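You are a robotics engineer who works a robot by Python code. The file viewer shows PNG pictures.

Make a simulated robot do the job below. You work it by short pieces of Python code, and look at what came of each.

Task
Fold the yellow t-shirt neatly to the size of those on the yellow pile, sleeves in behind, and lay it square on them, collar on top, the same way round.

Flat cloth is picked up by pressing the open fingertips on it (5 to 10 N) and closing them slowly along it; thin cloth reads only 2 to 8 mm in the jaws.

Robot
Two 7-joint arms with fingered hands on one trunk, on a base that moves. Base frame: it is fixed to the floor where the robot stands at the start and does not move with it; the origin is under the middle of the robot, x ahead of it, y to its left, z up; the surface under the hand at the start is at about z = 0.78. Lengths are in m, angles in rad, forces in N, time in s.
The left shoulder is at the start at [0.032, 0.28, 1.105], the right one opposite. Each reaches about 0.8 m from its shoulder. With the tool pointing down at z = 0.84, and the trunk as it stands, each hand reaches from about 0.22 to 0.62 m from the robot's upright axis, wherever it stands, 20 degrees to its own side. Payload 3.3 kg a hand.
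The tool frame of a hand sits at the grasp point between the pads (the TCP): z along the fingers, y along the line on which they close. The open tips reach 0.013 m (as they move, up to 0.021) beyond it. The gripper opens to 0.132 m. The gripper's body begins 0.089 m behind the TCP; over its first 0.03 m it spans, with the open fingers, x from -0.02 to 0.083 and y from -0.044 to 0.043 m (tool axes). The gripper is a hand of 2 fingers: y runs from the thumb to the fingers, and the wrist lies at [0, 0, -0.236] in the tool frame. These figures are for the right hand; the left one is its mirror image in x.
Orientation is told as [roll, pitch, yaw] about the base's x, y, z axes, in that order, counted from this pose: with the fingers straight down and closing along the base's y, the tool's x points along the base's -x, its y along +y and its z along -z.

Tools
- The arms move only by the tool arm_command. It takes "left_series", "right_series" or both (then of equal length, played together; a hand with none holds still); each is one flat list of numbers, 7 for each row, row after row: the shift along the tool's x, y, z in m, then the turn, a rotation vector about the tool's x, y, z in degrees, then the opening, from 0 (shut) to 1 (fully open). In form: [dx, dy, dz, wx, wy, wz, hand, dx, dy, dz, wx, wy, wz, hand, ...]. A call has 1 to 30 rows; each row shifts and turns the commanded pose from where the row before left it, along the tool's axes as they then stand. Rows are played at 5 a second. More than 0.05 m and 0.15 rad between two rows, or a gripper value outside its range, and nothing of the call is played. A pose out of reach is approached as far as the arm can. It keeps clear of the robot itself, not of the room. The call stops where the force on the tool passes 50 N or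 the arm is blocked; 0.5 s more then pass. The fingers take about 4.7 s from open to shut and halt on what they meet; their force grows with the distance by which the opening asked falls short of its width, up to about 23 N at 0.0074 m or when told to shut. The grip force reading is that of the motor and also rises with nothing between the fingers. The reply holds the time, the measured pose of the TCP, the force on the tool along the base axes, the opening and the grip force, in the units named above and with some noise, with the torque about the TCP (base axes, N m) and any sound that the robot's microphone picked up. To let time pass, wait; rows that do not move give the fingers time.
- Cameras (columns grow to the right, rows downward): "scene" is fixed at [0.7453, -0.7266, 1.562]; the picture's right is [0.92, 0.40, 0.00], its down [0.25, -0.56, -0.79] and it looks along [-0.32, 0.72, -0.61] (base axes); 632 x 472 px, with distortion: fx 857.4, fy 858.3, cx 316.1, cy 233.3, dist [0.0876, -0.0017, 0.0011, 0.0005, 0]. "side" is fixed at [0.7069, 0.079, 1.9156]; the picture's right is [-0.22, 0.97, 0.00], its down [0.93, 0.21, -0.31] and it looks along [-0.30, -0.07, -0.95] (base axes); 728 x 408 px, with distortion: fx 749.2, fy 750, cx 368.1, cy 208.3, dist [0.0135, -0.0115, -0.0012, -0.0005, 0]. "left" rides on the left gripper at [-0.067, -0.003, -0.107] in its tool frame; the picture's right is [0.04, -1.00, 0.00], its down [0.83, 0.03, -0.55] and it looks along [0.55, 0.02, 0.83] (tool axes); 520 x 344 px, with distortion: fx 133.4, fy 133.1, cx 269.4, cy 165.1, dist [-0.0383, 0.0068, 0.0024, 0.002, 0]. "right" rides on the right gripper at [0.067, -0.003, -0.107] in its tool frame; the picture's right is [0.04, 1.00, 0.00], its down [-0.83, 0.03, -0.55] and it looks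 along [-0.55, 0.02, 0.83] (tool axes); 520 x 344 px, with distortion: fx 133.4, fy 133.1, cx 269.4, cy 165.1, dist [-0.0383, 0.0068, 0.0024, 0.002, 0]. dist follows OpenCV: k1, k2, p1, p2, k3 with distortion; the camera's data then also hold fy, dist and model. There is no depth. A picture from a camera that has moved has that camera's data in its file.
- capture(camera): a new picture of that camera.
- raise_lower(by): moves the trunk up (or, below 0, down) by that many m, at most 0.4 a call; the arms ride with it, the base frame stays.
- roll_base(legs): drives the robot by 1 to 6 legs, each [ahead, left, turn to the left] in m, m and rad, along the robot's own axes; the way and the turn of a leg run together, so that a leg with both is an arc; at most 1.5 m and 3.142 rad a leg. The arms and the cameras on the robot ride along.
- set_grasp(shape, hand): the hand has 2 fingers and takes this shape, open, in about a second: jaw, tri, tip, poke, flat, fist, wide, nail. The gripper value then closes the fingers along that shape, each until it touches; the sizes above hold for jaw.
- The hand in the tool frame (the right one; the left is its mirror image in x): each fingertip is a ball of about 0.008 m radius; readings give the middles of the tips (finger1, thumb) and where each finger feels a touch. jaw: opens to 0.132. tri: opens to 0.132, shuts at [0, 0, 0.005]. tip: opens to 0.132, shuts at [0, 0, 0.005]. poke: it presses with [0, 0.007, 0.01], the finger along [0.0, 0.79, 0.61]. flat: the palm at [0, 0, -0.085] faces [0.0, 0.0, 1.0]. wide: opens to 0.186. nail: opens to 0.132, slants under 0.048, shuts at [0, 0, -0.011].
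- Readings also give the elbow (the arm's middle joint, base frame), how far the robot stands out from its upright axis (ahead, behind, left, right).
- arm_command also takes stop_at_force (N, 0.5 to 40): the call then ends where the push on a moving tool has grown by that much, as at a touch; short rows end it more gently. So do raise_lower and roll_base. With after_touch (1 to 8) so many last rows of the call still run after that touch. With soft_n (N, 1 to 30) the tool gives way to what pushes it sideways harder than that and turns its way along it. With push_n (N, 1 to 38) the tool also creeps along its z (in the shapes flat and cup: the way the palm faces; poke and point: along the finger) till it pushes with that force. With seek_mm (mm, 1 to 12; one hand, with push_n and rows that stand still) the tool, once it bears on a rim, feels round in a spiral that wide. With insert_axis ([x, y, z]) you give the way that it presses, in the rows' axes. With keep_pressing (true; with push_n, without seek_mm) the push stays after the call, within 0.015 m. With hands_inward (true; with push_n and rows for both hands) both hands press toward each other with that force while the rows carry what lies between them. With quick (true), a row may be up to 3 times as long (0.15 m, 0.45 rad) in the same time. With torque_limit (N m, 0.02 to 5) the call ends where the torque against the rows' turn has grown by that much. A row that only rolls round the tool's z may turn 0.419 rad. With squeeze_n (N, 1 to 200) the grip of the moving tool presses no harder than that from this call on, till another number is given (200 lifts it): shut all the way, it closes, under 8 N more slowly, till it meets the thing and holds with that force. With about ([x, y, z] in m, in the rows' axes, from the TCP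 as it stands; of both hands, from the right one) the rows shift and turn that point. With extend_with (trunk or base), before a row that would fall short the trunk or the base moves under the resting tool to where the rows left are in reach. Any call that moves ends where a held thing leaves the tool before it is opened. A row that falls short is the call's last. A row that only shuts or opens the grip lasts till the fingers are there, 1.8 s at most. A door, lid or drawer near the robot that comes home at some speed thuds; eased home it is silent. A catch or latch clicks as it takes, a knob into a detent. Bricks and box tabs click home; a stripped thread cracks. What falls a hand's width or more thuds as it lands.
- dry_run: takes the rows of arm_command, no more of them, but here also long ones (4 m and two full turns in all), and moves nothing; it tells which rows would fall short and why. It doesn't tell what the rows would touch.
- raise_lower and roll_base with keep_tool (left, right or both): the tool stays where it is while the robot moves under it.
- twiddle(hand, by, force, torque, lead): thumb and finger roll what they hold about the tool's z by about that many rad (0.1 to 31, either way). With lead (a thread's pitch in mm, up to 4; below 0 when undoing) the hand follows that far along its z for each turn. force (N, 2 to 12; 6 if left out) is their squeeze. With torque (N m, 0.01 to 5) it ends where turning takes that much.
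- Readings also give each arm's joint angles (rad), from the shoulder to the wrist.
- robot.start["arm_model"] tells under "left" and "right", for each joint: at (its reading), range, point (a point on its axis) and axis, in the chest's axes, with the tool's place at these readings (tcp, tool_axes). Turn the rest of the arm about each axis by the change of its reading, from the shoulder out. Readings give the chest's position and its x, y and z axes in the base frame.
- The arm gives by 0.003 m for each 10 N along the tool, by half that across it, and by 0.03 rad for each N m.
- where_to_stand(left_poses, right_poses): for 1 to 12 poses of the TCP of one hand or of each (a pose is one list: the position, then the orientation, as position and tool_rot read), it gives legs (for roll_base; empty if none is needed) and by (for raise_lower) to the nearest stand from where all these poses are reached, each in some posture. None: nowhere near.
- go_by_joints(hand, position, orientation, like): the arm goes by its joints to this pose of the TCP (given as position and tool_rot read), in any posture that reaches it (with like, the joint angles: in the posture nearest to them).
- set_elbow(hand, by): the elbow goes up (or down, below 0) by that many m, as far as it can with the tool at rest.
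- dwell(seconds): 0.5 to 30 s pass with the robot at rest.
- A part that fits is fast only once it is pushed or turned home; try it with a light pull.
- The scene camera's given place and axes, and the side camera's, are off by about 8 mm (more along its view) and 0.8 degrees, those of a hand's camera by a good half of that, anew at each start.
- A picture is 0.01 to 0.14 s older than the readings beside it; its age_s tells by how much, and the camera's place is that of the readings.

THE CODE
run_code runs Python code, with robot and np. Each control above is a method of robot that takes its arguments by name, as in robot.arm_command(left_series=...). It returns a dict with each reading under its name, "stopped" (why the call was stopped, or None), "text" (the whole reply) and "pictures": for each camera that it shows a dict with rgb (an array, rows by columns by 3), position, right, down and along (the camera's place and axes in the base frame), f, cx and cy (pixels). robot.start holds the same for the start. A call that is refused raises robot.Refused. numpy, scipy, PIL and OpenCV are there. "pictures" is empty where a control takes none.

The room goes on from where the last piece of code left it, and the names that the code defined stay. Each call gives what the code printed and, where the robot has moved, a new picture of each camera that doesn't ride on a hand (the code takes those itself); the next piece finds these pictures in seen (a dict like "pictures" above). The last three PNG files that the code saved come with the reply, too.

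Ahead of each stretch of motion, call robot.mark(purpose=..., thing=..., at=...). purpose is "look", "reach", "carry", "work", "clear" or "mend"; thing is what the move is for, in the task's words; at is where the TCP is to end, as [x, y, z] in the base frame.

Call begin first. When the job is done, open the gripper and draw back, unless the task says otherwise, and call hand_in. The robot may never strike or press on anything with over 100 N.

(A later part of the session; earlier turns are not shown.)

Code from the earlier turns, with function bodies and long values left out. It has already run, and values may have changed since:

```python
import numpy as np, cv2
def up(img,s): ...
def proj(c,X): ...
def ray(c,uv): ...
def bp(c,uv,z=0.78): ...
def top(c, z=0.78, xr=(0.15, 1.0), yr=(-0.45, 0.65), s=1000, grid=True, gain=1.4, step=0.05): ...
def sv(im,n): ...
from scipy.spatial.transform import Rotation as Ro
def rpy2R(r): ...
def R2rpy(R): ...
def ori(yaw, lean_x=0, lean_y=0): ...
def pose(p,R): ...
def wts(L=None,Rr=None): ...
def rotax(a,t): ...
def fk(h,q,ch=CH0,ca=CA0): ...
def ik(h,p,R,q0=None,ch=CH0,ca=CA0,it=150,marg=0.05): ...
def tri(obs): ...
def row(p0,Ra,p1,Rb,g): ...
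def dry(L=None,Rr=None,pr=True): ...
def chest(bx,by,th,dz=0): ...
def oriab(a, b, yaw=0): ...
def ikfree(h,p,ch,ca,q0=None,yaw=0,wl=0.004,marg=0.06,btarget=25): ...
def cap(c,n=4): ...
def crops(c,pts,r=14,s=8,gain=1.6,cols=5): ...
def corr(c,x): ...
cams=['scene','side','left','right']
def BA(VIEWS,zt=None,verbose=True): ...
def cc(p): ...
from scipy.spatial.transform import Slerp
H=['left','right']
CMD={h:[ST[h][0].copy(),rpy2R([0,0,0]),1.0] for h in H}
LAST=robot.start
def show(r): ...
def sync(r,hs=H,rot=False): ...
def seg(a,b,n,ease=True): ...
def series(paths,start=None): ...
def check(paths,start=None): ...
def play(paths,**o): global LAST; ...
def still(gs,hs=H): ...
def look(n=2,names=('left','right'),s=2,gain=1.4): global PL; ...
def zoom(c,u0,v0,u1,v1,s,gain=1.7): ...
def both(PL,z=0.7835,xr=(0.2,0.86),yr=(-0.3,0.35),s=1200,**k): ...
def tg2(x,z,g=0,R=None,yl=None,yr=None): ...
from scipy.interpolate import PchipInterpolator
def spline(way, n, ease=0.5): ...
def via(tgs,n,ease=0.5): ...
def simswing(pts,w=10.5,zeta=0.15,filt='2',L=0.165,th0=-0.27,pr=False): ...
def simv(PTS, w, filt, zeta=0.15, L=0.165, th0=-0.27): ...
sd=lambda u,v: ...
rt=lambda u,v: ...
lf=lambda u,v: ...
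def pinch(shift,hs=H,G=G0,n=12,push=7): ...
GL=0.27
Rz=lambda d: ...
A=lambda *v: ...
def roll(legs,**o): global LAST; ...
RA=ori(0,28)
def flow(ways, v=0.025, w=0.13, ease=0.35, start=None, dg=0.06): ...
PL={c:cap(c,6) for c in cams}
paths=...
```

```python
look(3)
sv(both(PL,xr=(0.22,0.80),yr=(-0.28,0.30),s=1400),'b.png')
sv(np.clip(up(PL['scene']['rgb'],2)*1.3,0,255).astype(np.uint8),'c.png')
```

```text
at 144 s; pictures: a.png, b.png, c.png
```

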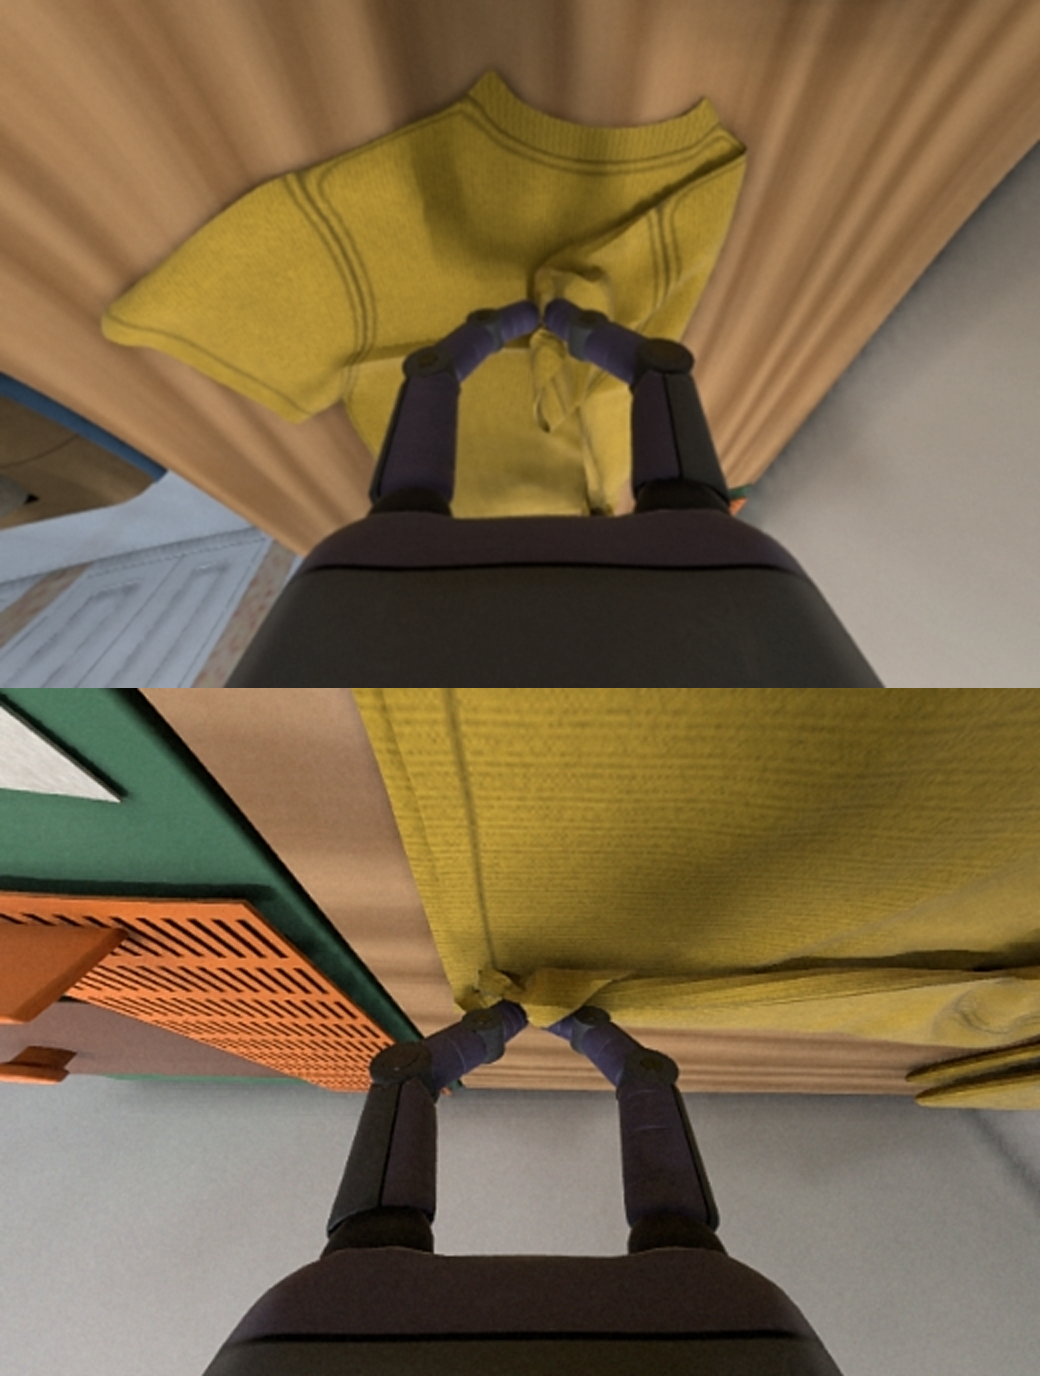

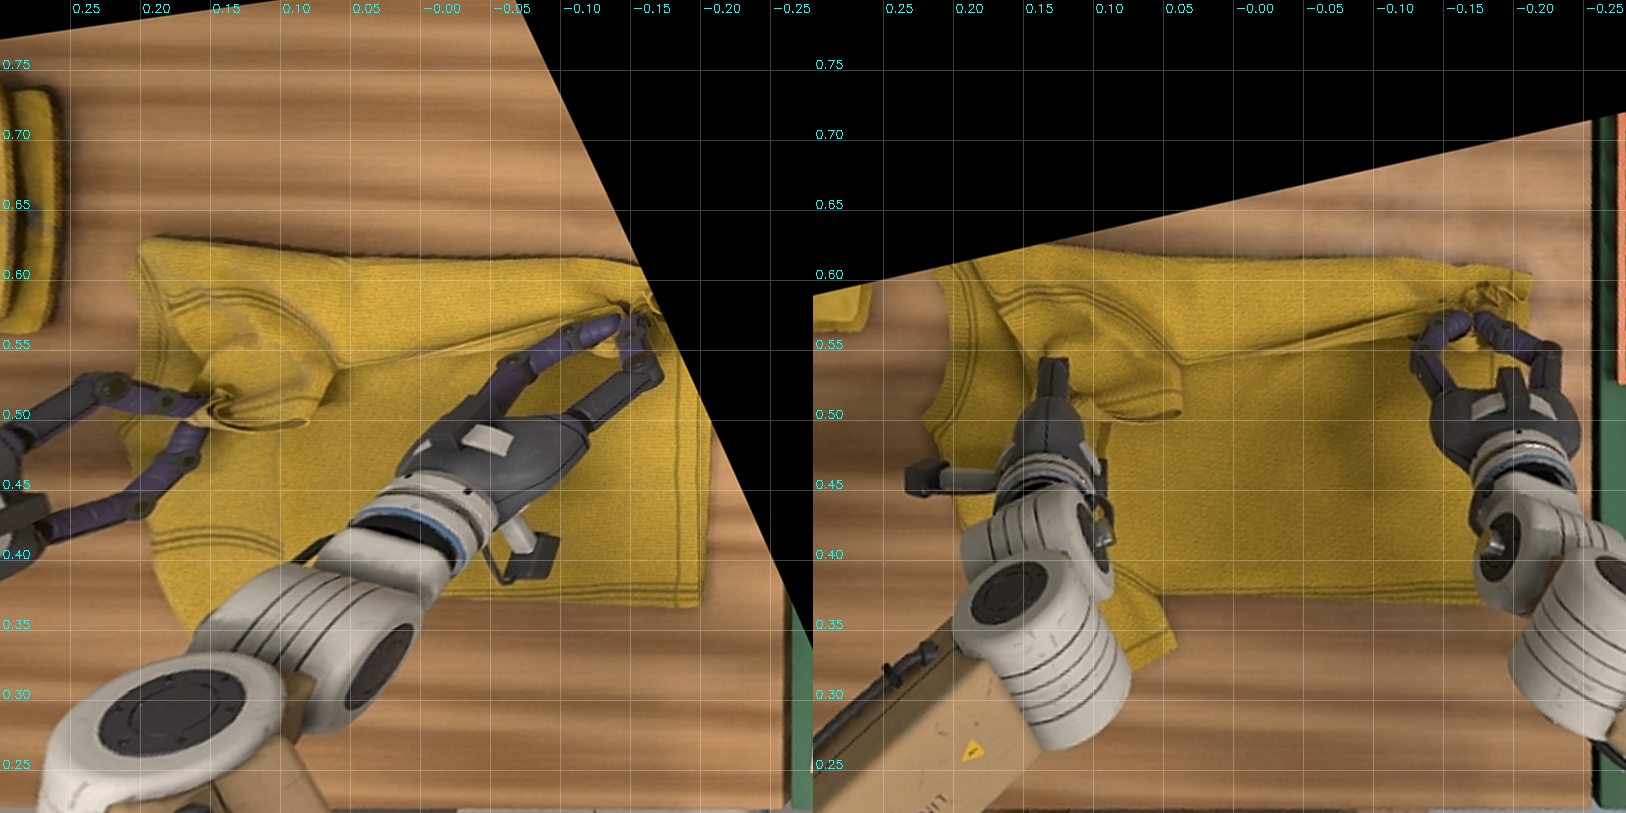

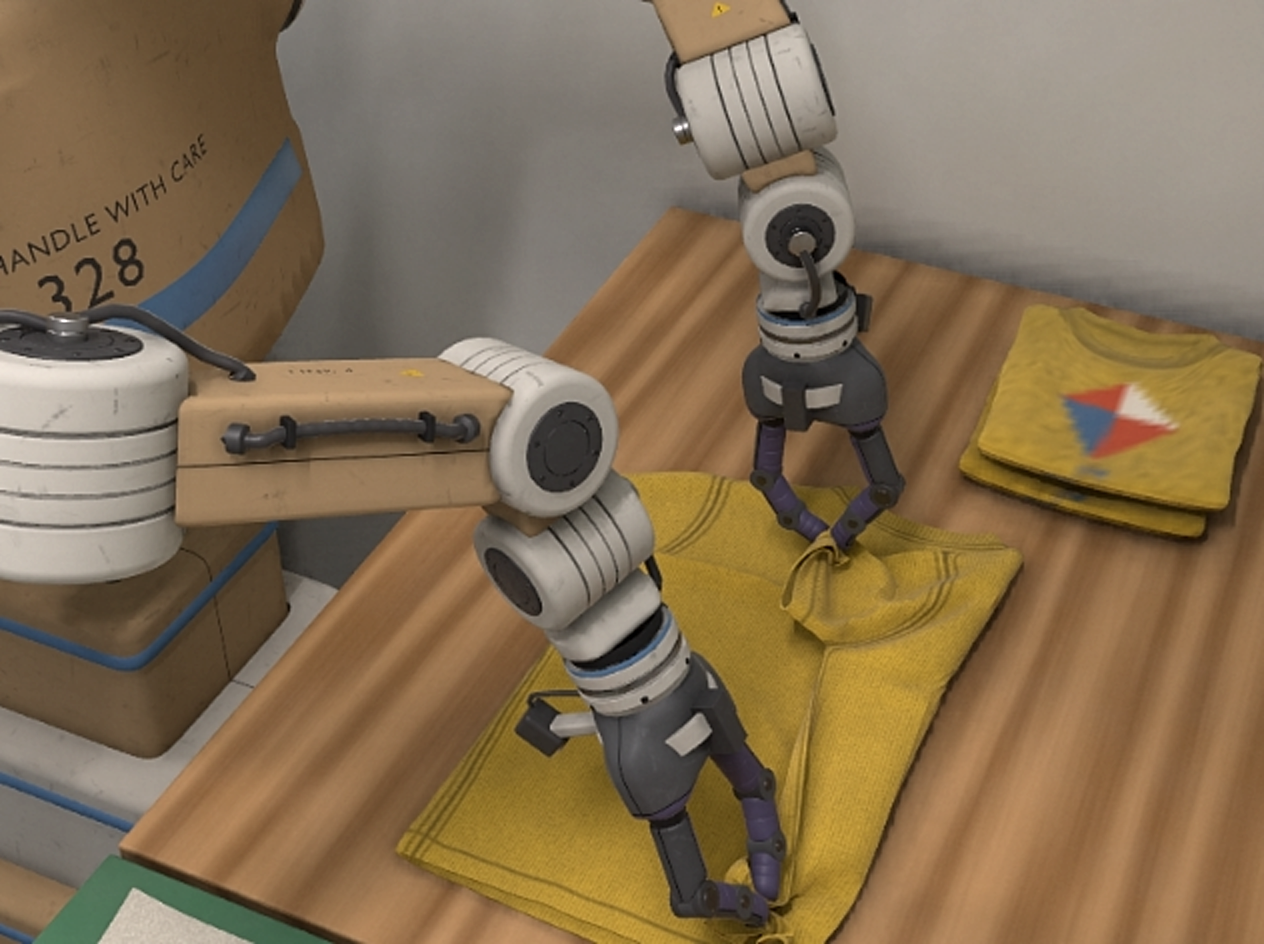

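```python
RLc=CMD['left'][1]; RRc=CMD['right'][1]
robot.mark(purpose='work',thing='yellow t-shirt, far side fold',at=[0.508,0.124,0.805])
P=flow({'left':[[A(0.509,0.124,0.806),RLc,0.0]],'right':[[A(0.567,-0.164,0.803),ori(0,32),0.0]]},v=0.008)
play(P)
robot.mark(purpose='clear',thing='yellow t-shirt, far side fold',at=[0.46,0.124,0.87])
P={'left':[[A(0.509-0.003*i,0.124,0.806),RLc,0.06*i] for i in (1,2,3,4)],'right':[[A(0.567-0.002*i,-0.164,0.803),ori(0,32),0.06*i] for i in (1,2,3,4)]}
st={h:P[h][-1] for h in H}
Q=flow({'left':[[A(0.488,0.124,0.83),RLc,0.27],[A(0.44,0.124,0.865),ori(90,6),0.28]],'right':[[A(0.548,-0.164,0.83),ori(0,30),0.27],[A(0.49,-0.164,0.86),ori(0,25),0.28]]},v=0.02,start=st)
P={h:P[h]+Q[h] for h in H}
if check(P): play(P)
look(3)
sv(both(PL,xr=(0.22,0.80),yr=(-0.28,0.30),s=1400),'b.png')
sv(np.clip(up(PL['scene']['rgb'],2)*1.3,0,255).astype(np.uint8),'c.png')
```

```text
stopped None clock 144.7
left [0.5077 0.1237 0.8068] [-0.175  0.002  1.572] F [0.3, -0.5, 0.0] gap 0.0086 grip 23.0 tips [[-0.0006, 0.0078, 0.0031], [-0.0007, -0.0091, 0.0034]]
    q [1.834, 0.063, -1.981, 1.197, -1.196, 0.171, -0.408] elbow [0.318, 0.273, 1.155] cmd err [-1.3 -0.3  0.8]
right [ 0.564  -0.1652  0.801 ] [-0.002 -0.56   0.   ] F [-0.6, 0.8, 0.1] gap 0.0094 grip 22.6 tips [[-0.0004, 0.007, 0.0022], [0.0005, -0.0088, 0.002]]
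    q [1.778, 0.269, -1.993, 1.484, -1.005, -0.353, 1.201] elbow [0.316, -0.333, 1.138] cmd err [-3.  -1.2 -2. ]
[-0.0056, -0.0021, -0.001] [0.0149, -0.0005, 1.1065] [0.58, 0.28, 0.34, 0.4]
left_series 10 max step 0.0164 0.019
right_series 10 max step 0.018 0.024
every row is in reach
stopped None clock 147.2
left [0.4381 0.1233 0.8658] [-0.108  0.002  1.573] F [0.0, -0.1, -0.1] gap 0.0364 grip 0.0 tips [[0.0001, 0.0258, 0.0055], [-0.0001, -0.0264, 0.0048]]
    q [2.042, 0.155, -1.951, 1.583, -1.232, 0.295, -0.148] elbow [0.301, 0.299, 1.214] cmd err [-1.9 -0.7  0.8]
right [ 0.4874 -0.1655  0.8584] [ 0.004 -0.442  0.002] F [0.0, 0.5, -0.3] gap 0.0356 grip 0.1 tips [[0.0006, 0.0259, 0.0053], [0.0, -0.0282, 0.0048]]
    q [1.957, 0.339, -1.897, 1.806, -1.236, -0.192, 1.452] elbow [0.301, -0.352, 1.189] cmd err [-2.6 -1.5 -1.6]
[-0.0056, -0.0021, -0.001] [0.0142, -0.0005, 1.1064] [0.5, 0.28, 0.36, 0.41]
at 147 s; pictures: scene, side, a.png, b.png, c.png
```

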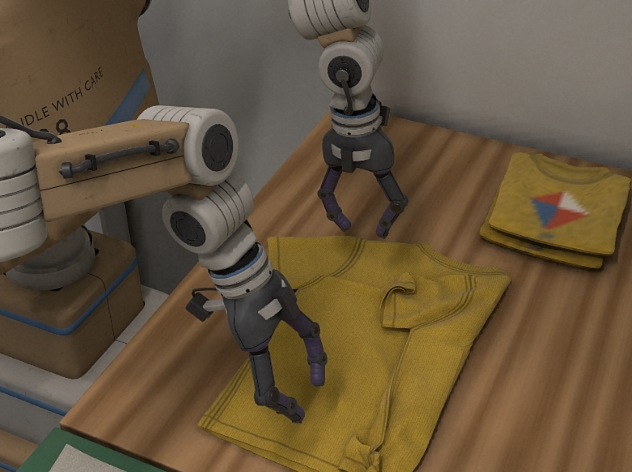

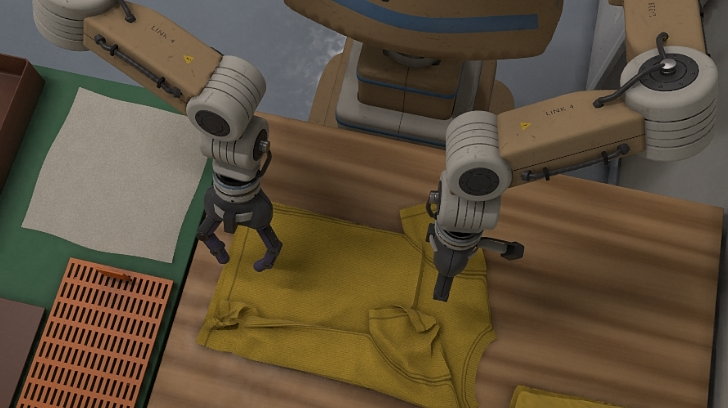

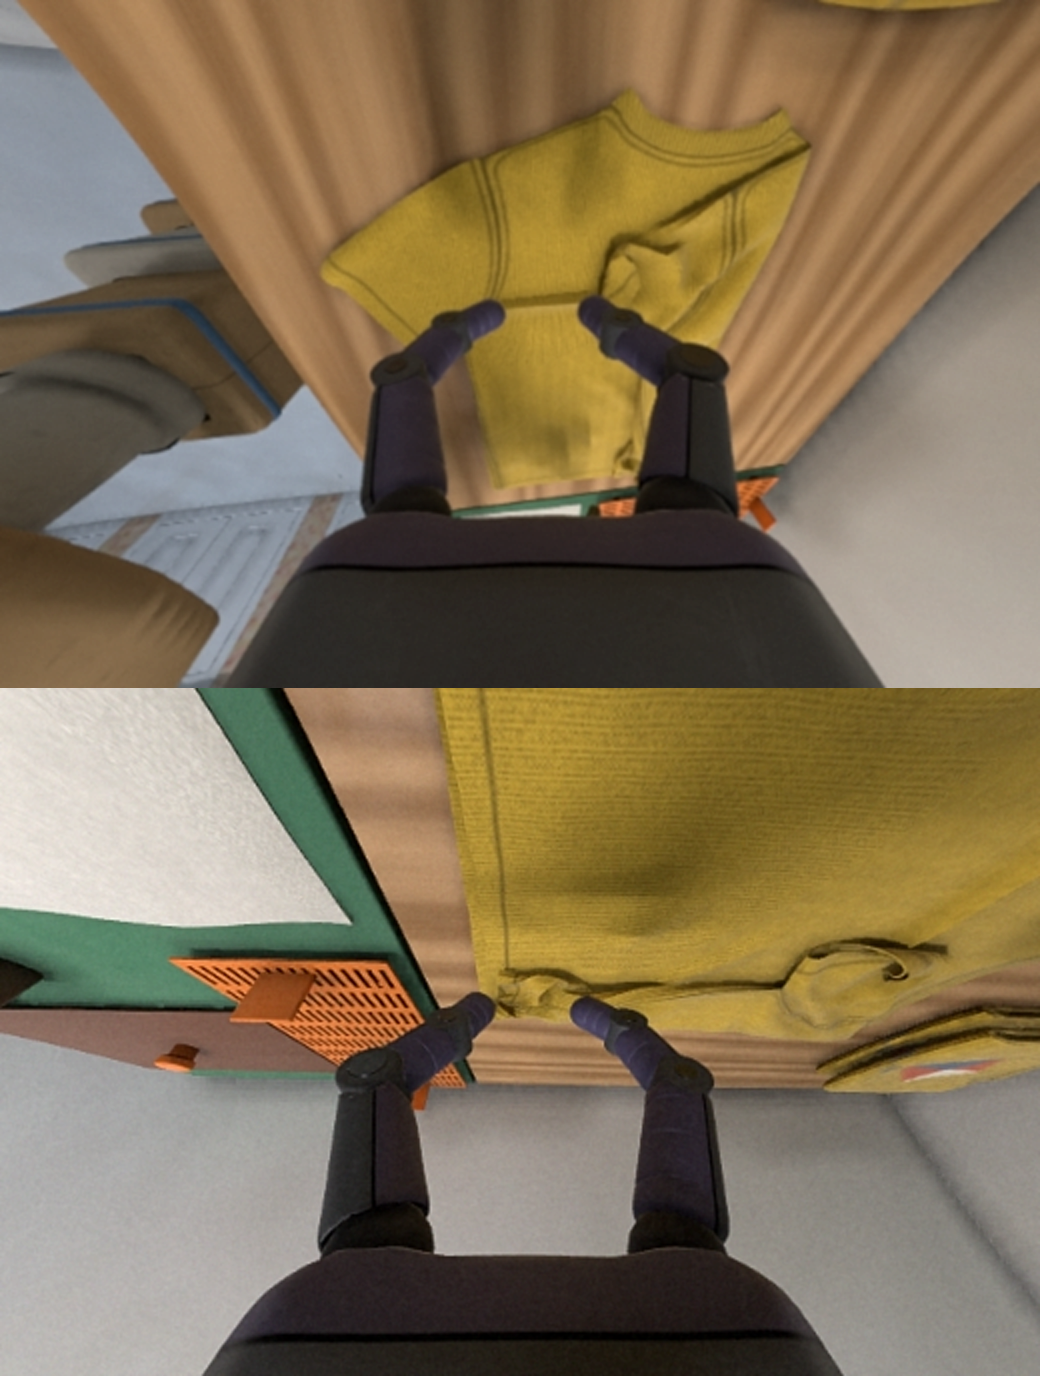

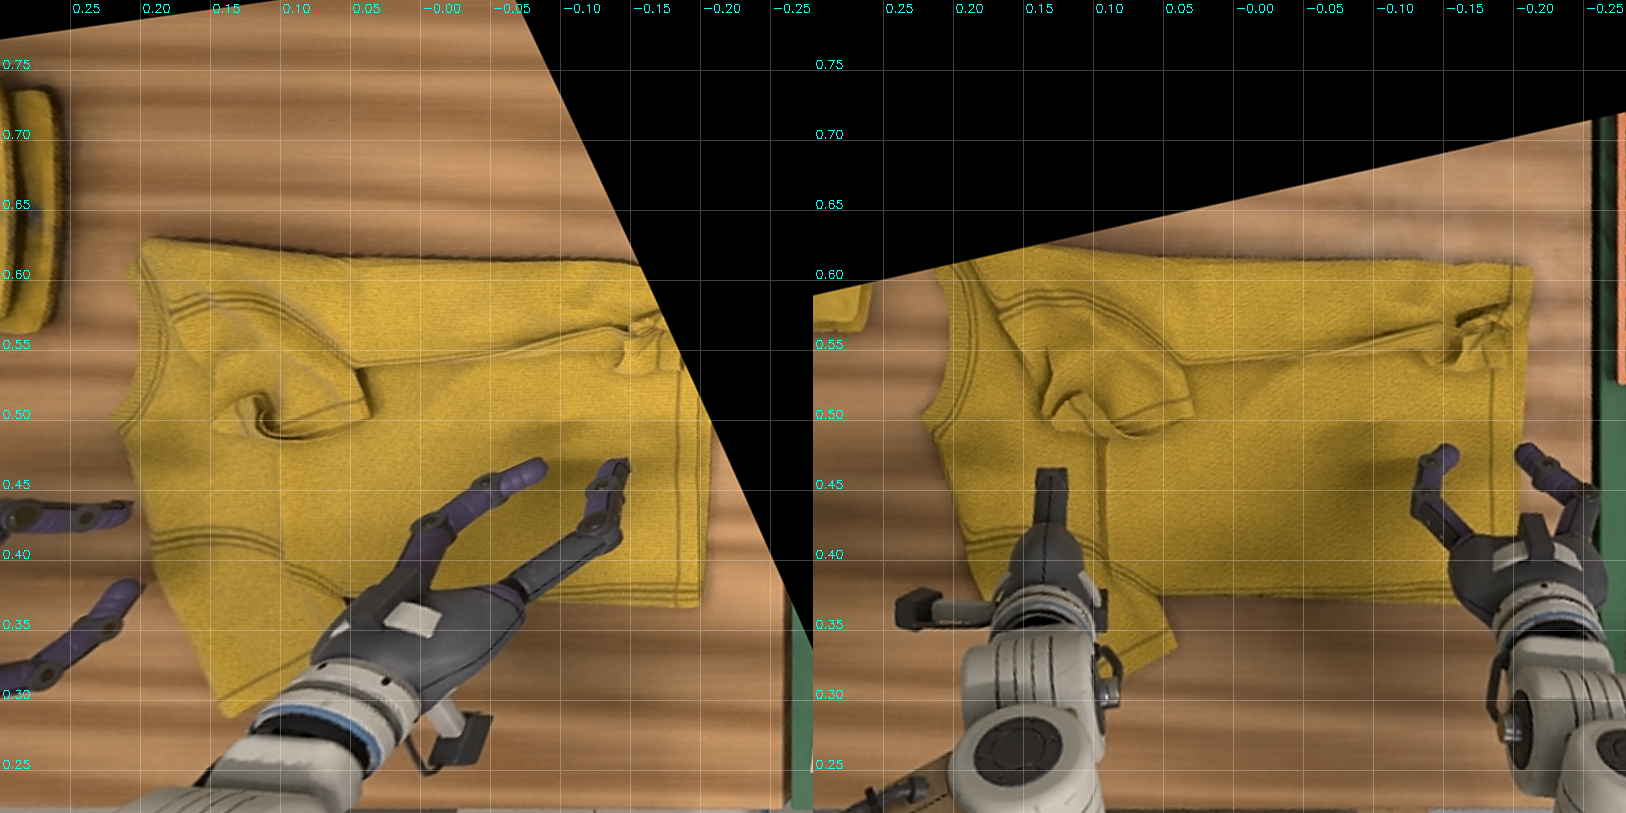

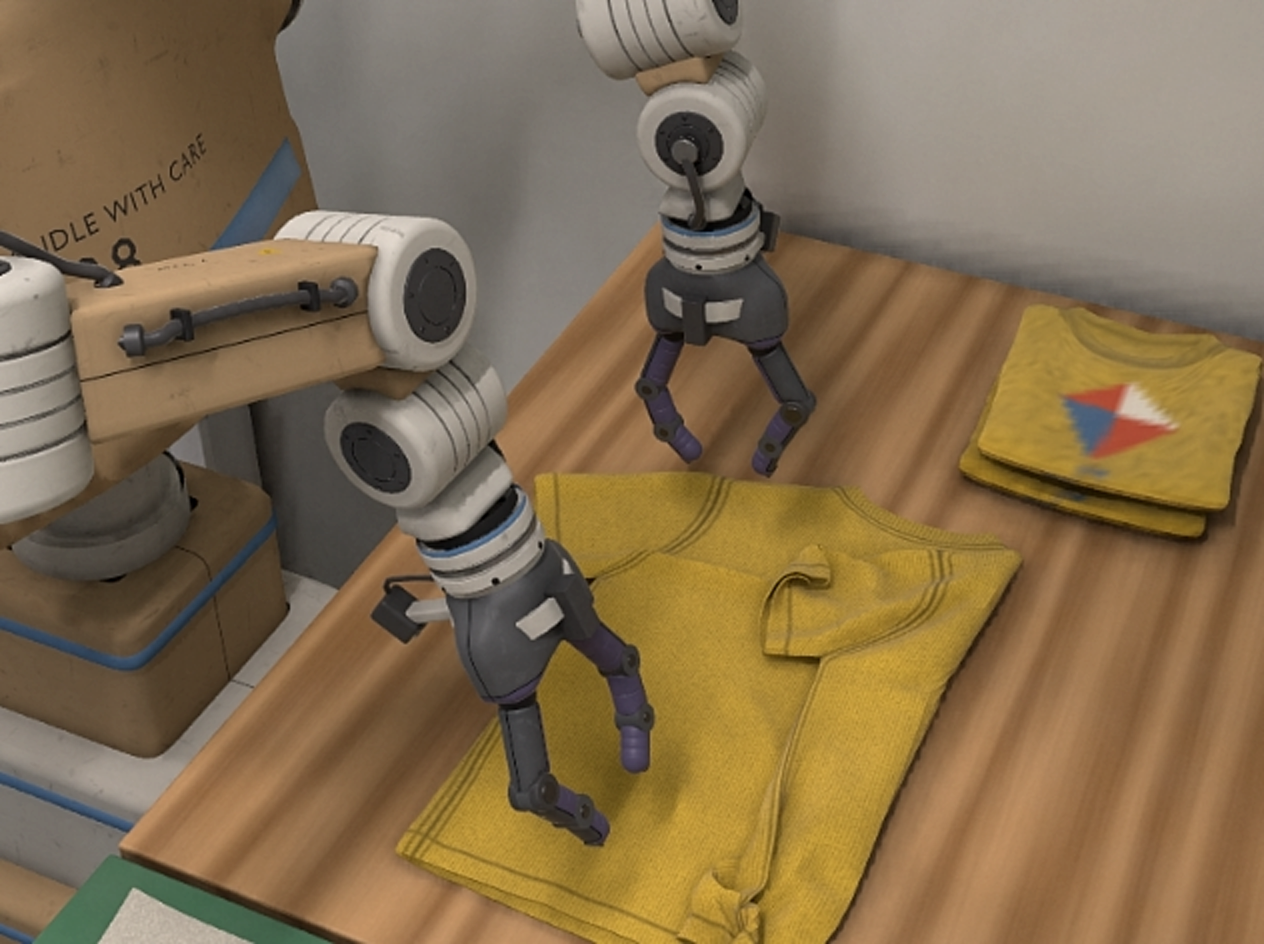

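```python
PL2={c:cap(c,6) for c in ('scene','side','right')}
def zz(c,p,w=50,s=7,gain=1.5):
    cam=cc(c) if 0 else c
    uv=proj(cc(c),np.array(p)); u,v=int(uv[0]),int(uv[1]); H_,W_=c['rgb'].shape[:2]
    u0=max(0,min(W_-2*w,u-w)); v0=max(0,min(H_-2*w,v-w))
    im=cv2.resize(c['rgb'][v0:v0+2*w,u0:u0+2*w].astype(np.float32),None,fx=s,fy=s,interpolation=cv2.INTER_CUBIC)
    return np.clip(im*gain,0,255).astype(np.uint8)
r1=np.hstack([zz(PL2[c],[0.56,-0.17,0.79],40,7) for c in ('scene','side','right')])
r2=np.hstack([zz(PL2[c],[0.51,0.11,0.79],40,7) for c in ('scene','side','right')])
sv(np.vstack([r1,r2]),'b.png')
```

```text
at 147 s; pictures: b.png
```

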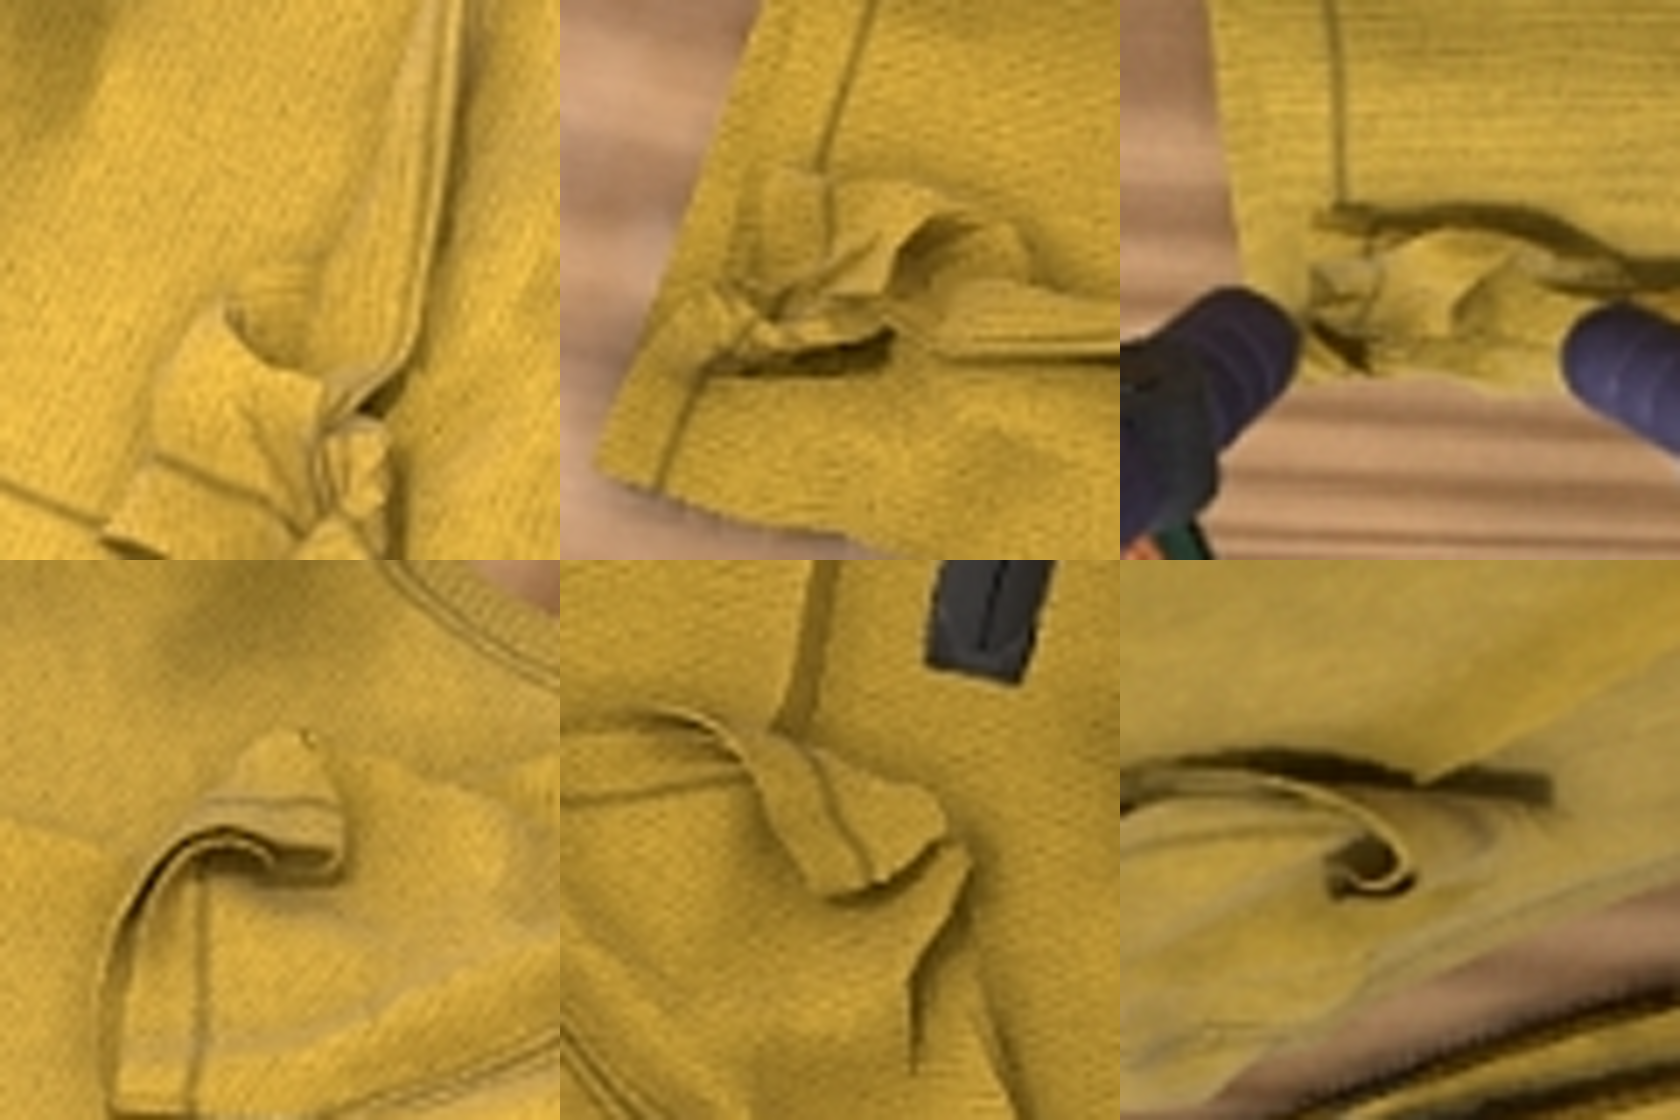

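```python
gB=0.19
RLs=ori(90,-5); RLB=ori(75,0); RRB=ori(90,0)
PLa=flow({'left':[[A(0.492,0.116,0.842),ori(90,0),0.28],[A(0.509,0.112,0.812),RLs,0.28],[A(0.505,0.112,0.8045),RLs,0.28]]},v=0.02)['left']
PLb=seg(PLa[-1],[A(0.432,0.115,0.8035),RLs,0.28],7,ease=False)
PLc=flow({'left':[[A(0.39,0.12,0.82),ori(84,-2),0.24],[A(0.318,0.125,0.818),RLB,gB]]},v=0.022,start={'left':PLb[-1]})['left']
Lp=PLa+PLb+PLc
Rp=spline([CMD['right'],[A(0.43,-0.172,0.85),ori(50,10),0.23],[A(0.386,-0.176,0.818),RRB,gB]],len(Lp),0.3)
P={'left':Lp,'right':Rp}
print(len(Lp)); ok=check(P)
```

```text
20
left_series 20 max step 0.0192 0.047
right_series 20 max step 0.0064 0.099
left hand would fall short: row 6 (row 6: joint 3 at its end (1 is at the shoulder); short by 0.006 m and 0.0 rad; another posture of the arm reaches the last pose; with extend_with the robot looks for a place from which the rows are in reach)
at 147 s; pictures: scene, side
```

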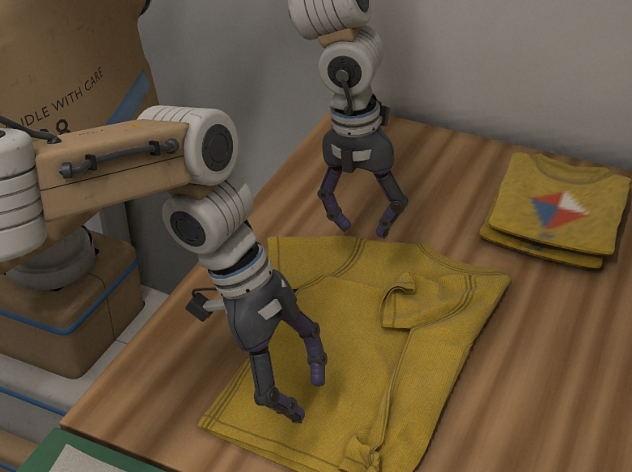

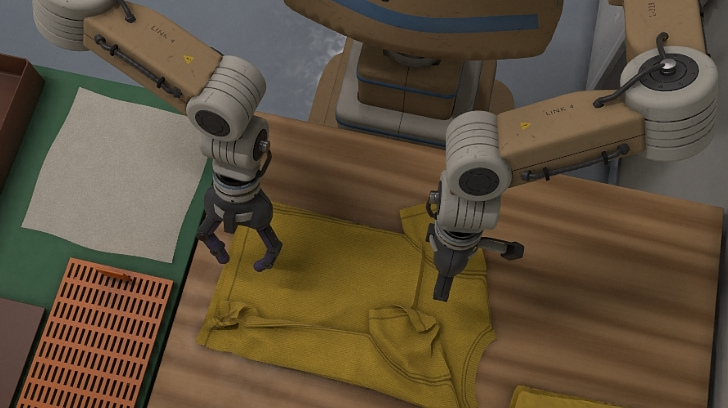

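```python
RLs=ori(90,1,-8)
PLa=flow({'left':[[A(0.492,0.116,0.842),ori(90,4,-4),0.28],[A(0.509,0.112,0.813),RLs,0.28],[A(0.506,0.112,0.8025),RLs,0.28]]},v=0.017)['left']
PLb=seg(PLa[-1],[A(0.432,0.115,0.8025),ori(90,-3,-5),0.28],7,ease=False)
PLc=flow({'left':[[A(0.39,0.12,0.82),ori(84,-2),0.24],[A(0.318,0.125,0.818),RLB,gB]]},v=0.022,start={'left':PLb[-1]})['left']
Lp=PLa+PLb+PLc
Rp=spline([CMD['right'],[A(0.43,-0.172,0.85),ori(50,10),0.23],[A(0.386,-0.176,0.818),RRB,gB]],len(Lp),0.3)
P={'left':Lp,'right':Rp}
print(len(Lp)); ok=check(P)
if ok:
    robot.mark(purpose='work',thing='yellow t-shirt, smooth the curled sleeve and go on to the near side',at=[0.318,0.125,0.818])
    play(P)
    look(3)
    sv(both(PL,xr=(0.22,0.70),yr=(-0.28,0.30),s=1400),'b.png')
```

```text
22
left_series 22 max step 0.0192 0.053
right_series 22 max step 0.0058 0.09
every row is in reach
stopped None clock 152.5
left [0.316  0.1243 0.8178] [0.    0.    1.311] F [0.0, 0.0, 0.2] gap 0.0248 grip 0.0 tips [[-0.0006, 0.02, 0.005], [-0.0002, -0.0205, 0.0048]]
    q [1.946, 0.22, -1.878, 2.056, -1.222, 0.162, -0.014] elbow [0.308, 0.317, 1.188] cmd err [-2.  -0.7 -0.2]
right [ 0.3828 -0.1768  0.816 ] [-0.002 -0.002  1.567] F [-0.3, 0.3, -0.2] gap 0.0248 grip 0.0 tips [[-0.0006, 0.0202, 0.0053], [-0.0005, -0.0215, 0.0058]]
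    q [1.986, 0.335, -2.026, 1.843, -1.161, 0.232, -0.087] elbow [0.299, -0.352, 1.193] cmd err [-3.2 -0.8 -2. ]
[-0.0056, -0.0021, -0.001] [0.0141, -0.0004, 1.1061] [0.45, 0.28, 0.38, 0.42]
at 153 s; pictures: scene, side, a.png, b.png
```

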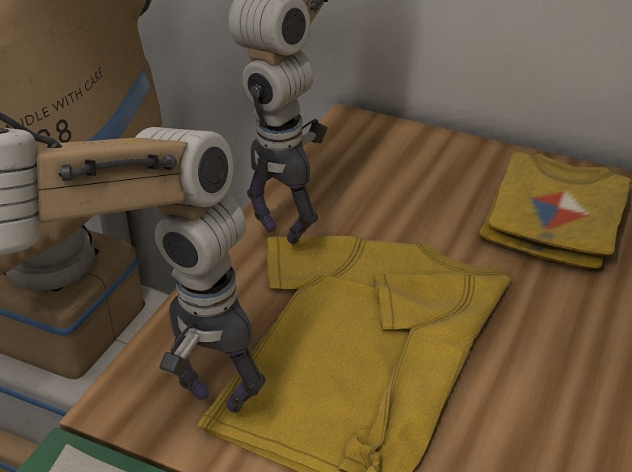

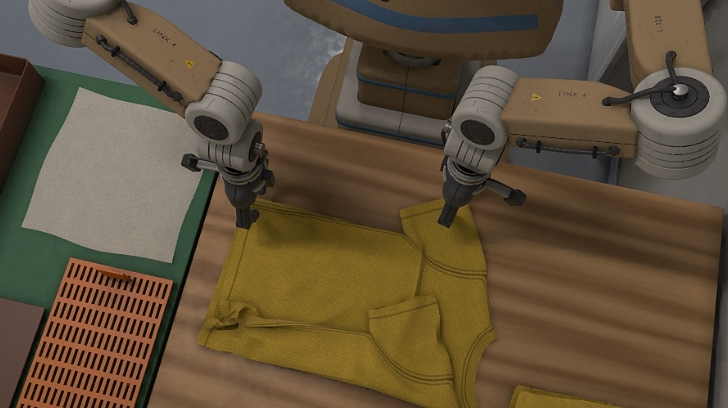

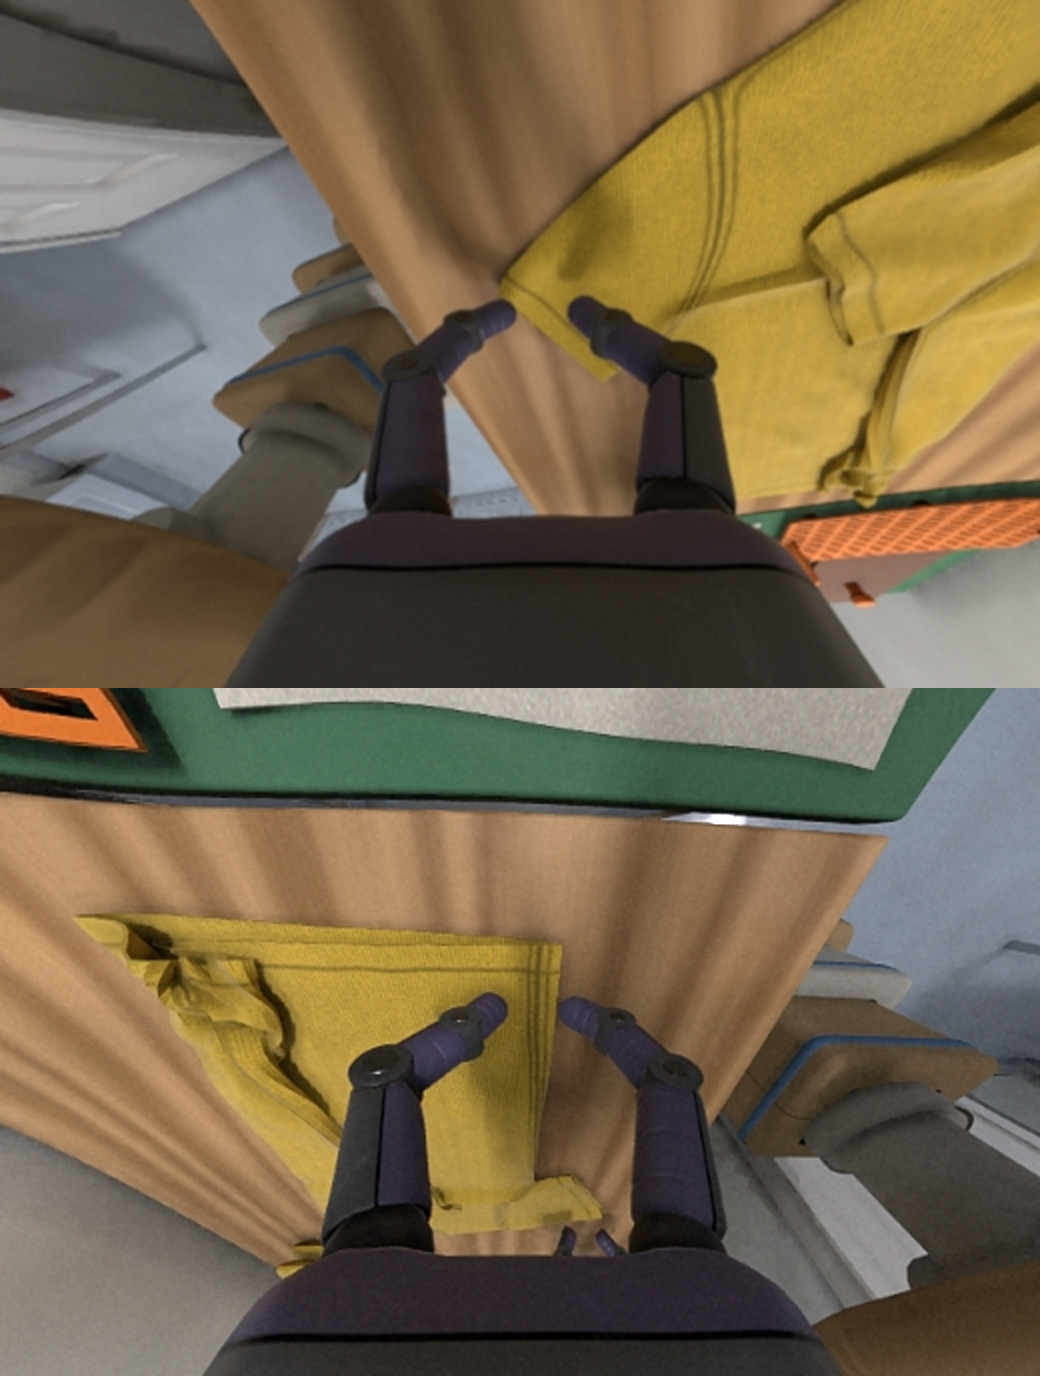

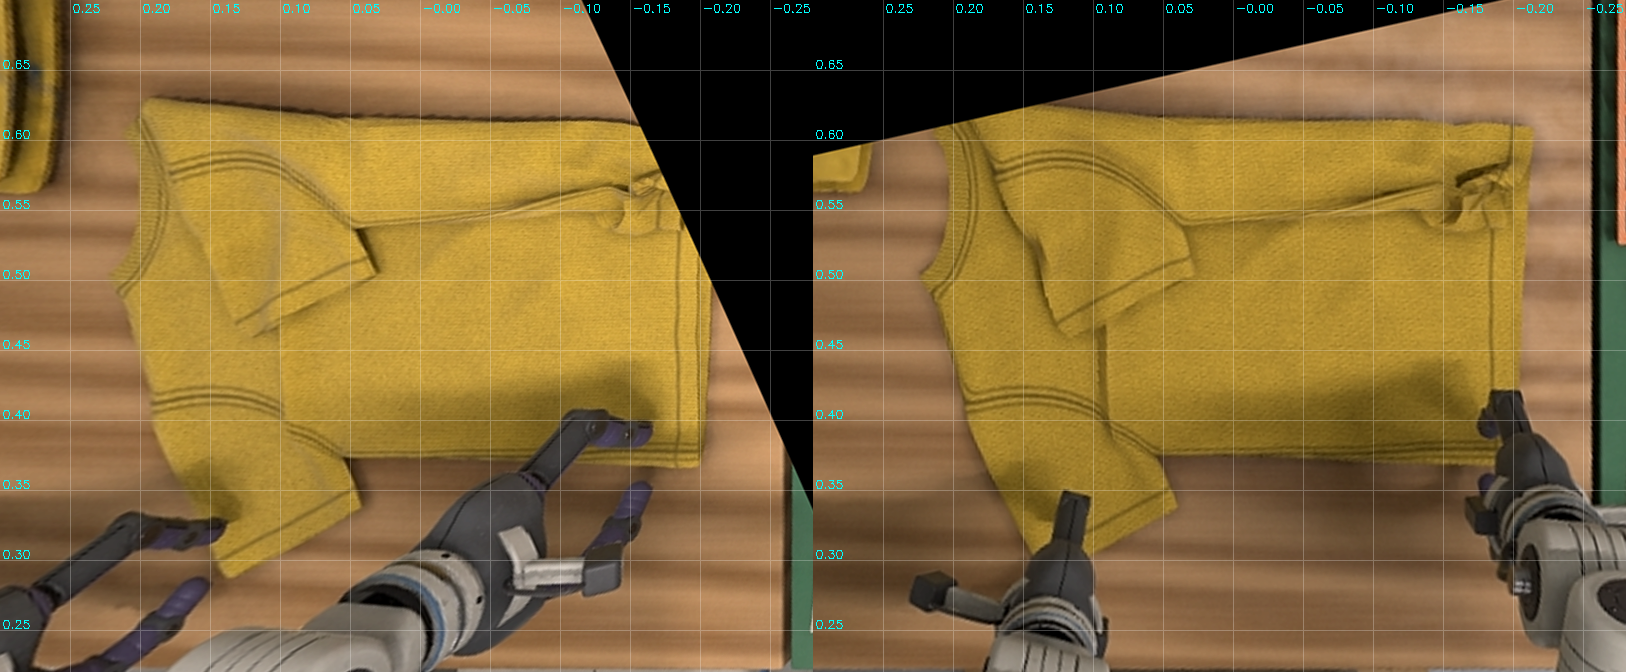

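```python
a=top(cc(PL['left']),0.7825,xr=(0.25,0.42),yr=(0.02,0.22),s=4000,step=0.02)
b=top(cc(PL['right']),0.7825,xr=(0.30,0.47),yr=(-0.26,-0.06),s=4000,step=0.02)
sv(np.hstack([a[:680,:800],b[:680,:800]]),'b.png')
```

```text
at 153 s; pictures: b.png
```

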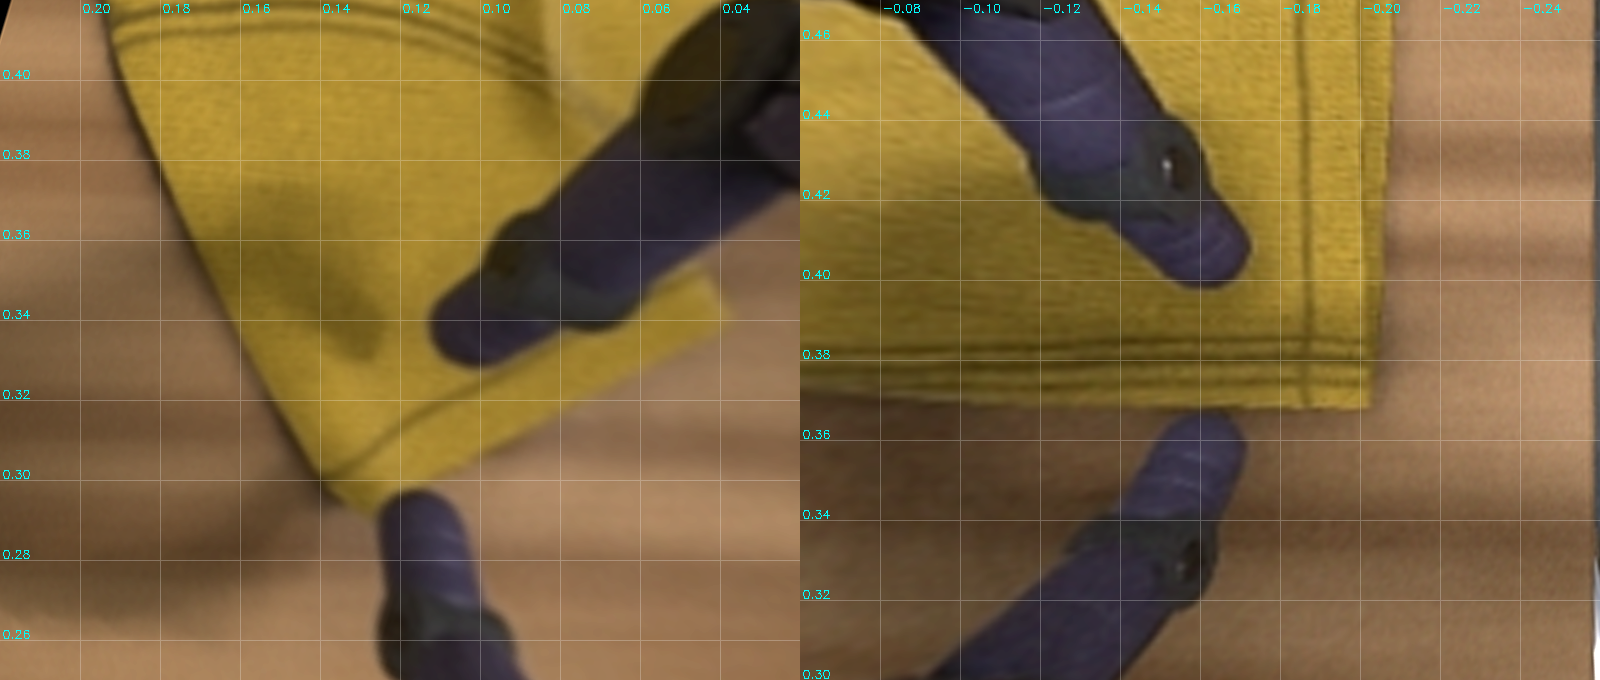

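```python
robot.mark(purpose='reach',thing='yellow t-shirt, near sleeve tip and hem corner',at=[0.32,0.123,0.795])
GB=0.23
P=flow({'left':[[A(0.322,0.1235,0.7975),RLB,GB]],'right':[[A(0.387,-0.175,0.798),RRB,GB]]},v=0.008)
play(P)
r=pinch({'left':[0.008,-0.002,0],'right':[0.014,0,0]},H,GB,12,6)
robot.mark(purpose='work',thing='yellow t-shirt, near side fold',at=[0.57,0.11,0.81])
pl,pr=CMD['left'][0],CMD['right'][0]
P=flow({'left':[[pl+A(0.010,-0.001,0.045),RLB,0]],'right':[[pr+A(0.005,0,0.022),RRB,0]]},v=0.012)
play(P)
look(3)
sv(np.clip(up(PL['scene']['rgb'],2)*1.3,0,255).astype(np.uint8),'c.png')
```

```text
stopped None clock 153.7
left [0.3202 0.1226 0.7971] [0.    0.    1.311] F [-0.1, -0.3, 0.2] gap 0.0292 grip 0.2 tips [[-0.0005, 0.0231, 0.0054], [-0.0004, -0.0225, 0.0056]]
    q [1.894, 0.204, -1.911, 2.016, -1.204, 0.112, -0.044] elbow [0.312, 0.313, 1.173] cmd err [-1.8 -0.9 -0.4]
right [ 0.3842 -0.1757  0.7958] [-0.002 -0.002  1.567] F [-0.3, 0.1, 0.4] gap 0.0295 grip 0.0 tips [[-0.0006, 0.0227, 0.0053], [0.0006, -0.0227, 0.0051]]
    q [1.936, 0.323, -2.044, 1.82, -1.14, 0.188, -0.099] elbow [0.304, -0.349, 1.18] cmd err [-2.8 -0.7 -2.2]
[-0.0056, -0.0021, -0.001] [0.0142, -0.0004, 1.1061] [0.45, 0.28, 0.38, 0.41]
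stopped None clock 157.5
left [0.3275 0.1205 0.7931] [0.    0.    1.311] F [-1.7, 0.6, 6.6] gap 0.0094 grip 23.1 tips [[-0.0006, 0.0076, 0.0029], [0.0004, -0.0071, 0.0022]]
    q [1.881, 0.195, -1.92, 1.969, -1.201, 0.113, -0.08] elbow [0.313, 0.31, 1.169] cmd err [-2.5 -1.  -4.4]
right [ 0.3987 -0.1759  0.7919] [-0.002 -0.002  1.567] F [-1.9, 0.4, 4.3] gap 0.0115 grip 22.4 tips [[0.0001, 0.0089, 0.0025], [-0.0003, -0.0077, 0.002]]
    q [1.92, 0.304, -2.059, 1.735, -1.133, 0.206, -0.159] elbow [0.306, -0.344, 1.175] cmd err [-2.3 -0.9 -6.1]
[-0.0056, -0.0021, -0.001] [0.0131, -0.0003, 1.1062] [0.46, 0.28, 0.38, 0.41]
stopped None clock 159.1
left [0.3383 0.1191 0.8368] [0.    0.    1.311] F [0.3, -0.1, 0.1] gap 0.009 grip 23.0 tips [[-0.0006, 0.0076, 0.0029], [0.0004, -0.0071, 0.0022]]
    q [2.002, 0.202, -1.888, 1.955, -1.213, 0.246, -0.093] elbow [0.303, 0.313, 1.204] cmd err [ 0.8 -0.4 -1.3]
right [ 0.4032 -0.1757  0.8121] [-0.002 -0.002  1.567] F [-0.5, 0.2, -0.2] gap 0.0108 grip 23.1 tips [[-0.0006, 0.0078, 0.003], [-0.0003, -0.0077, 0.002]]
    q [1.962, 0.305, -2.039, 1.728, -1.162, 0.253, -0.168] elbow [0.303, -0.344, 1.1879] cmd err [-0.5  0.2 -1.8]
[-0.0056, -0.0021, -0.001] [0.0141, -0.0005, 1.1065] [0.46, 0.28, 0.38, 0.41]
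at 159 s; pictures: scene, side, a.png, c.png
```

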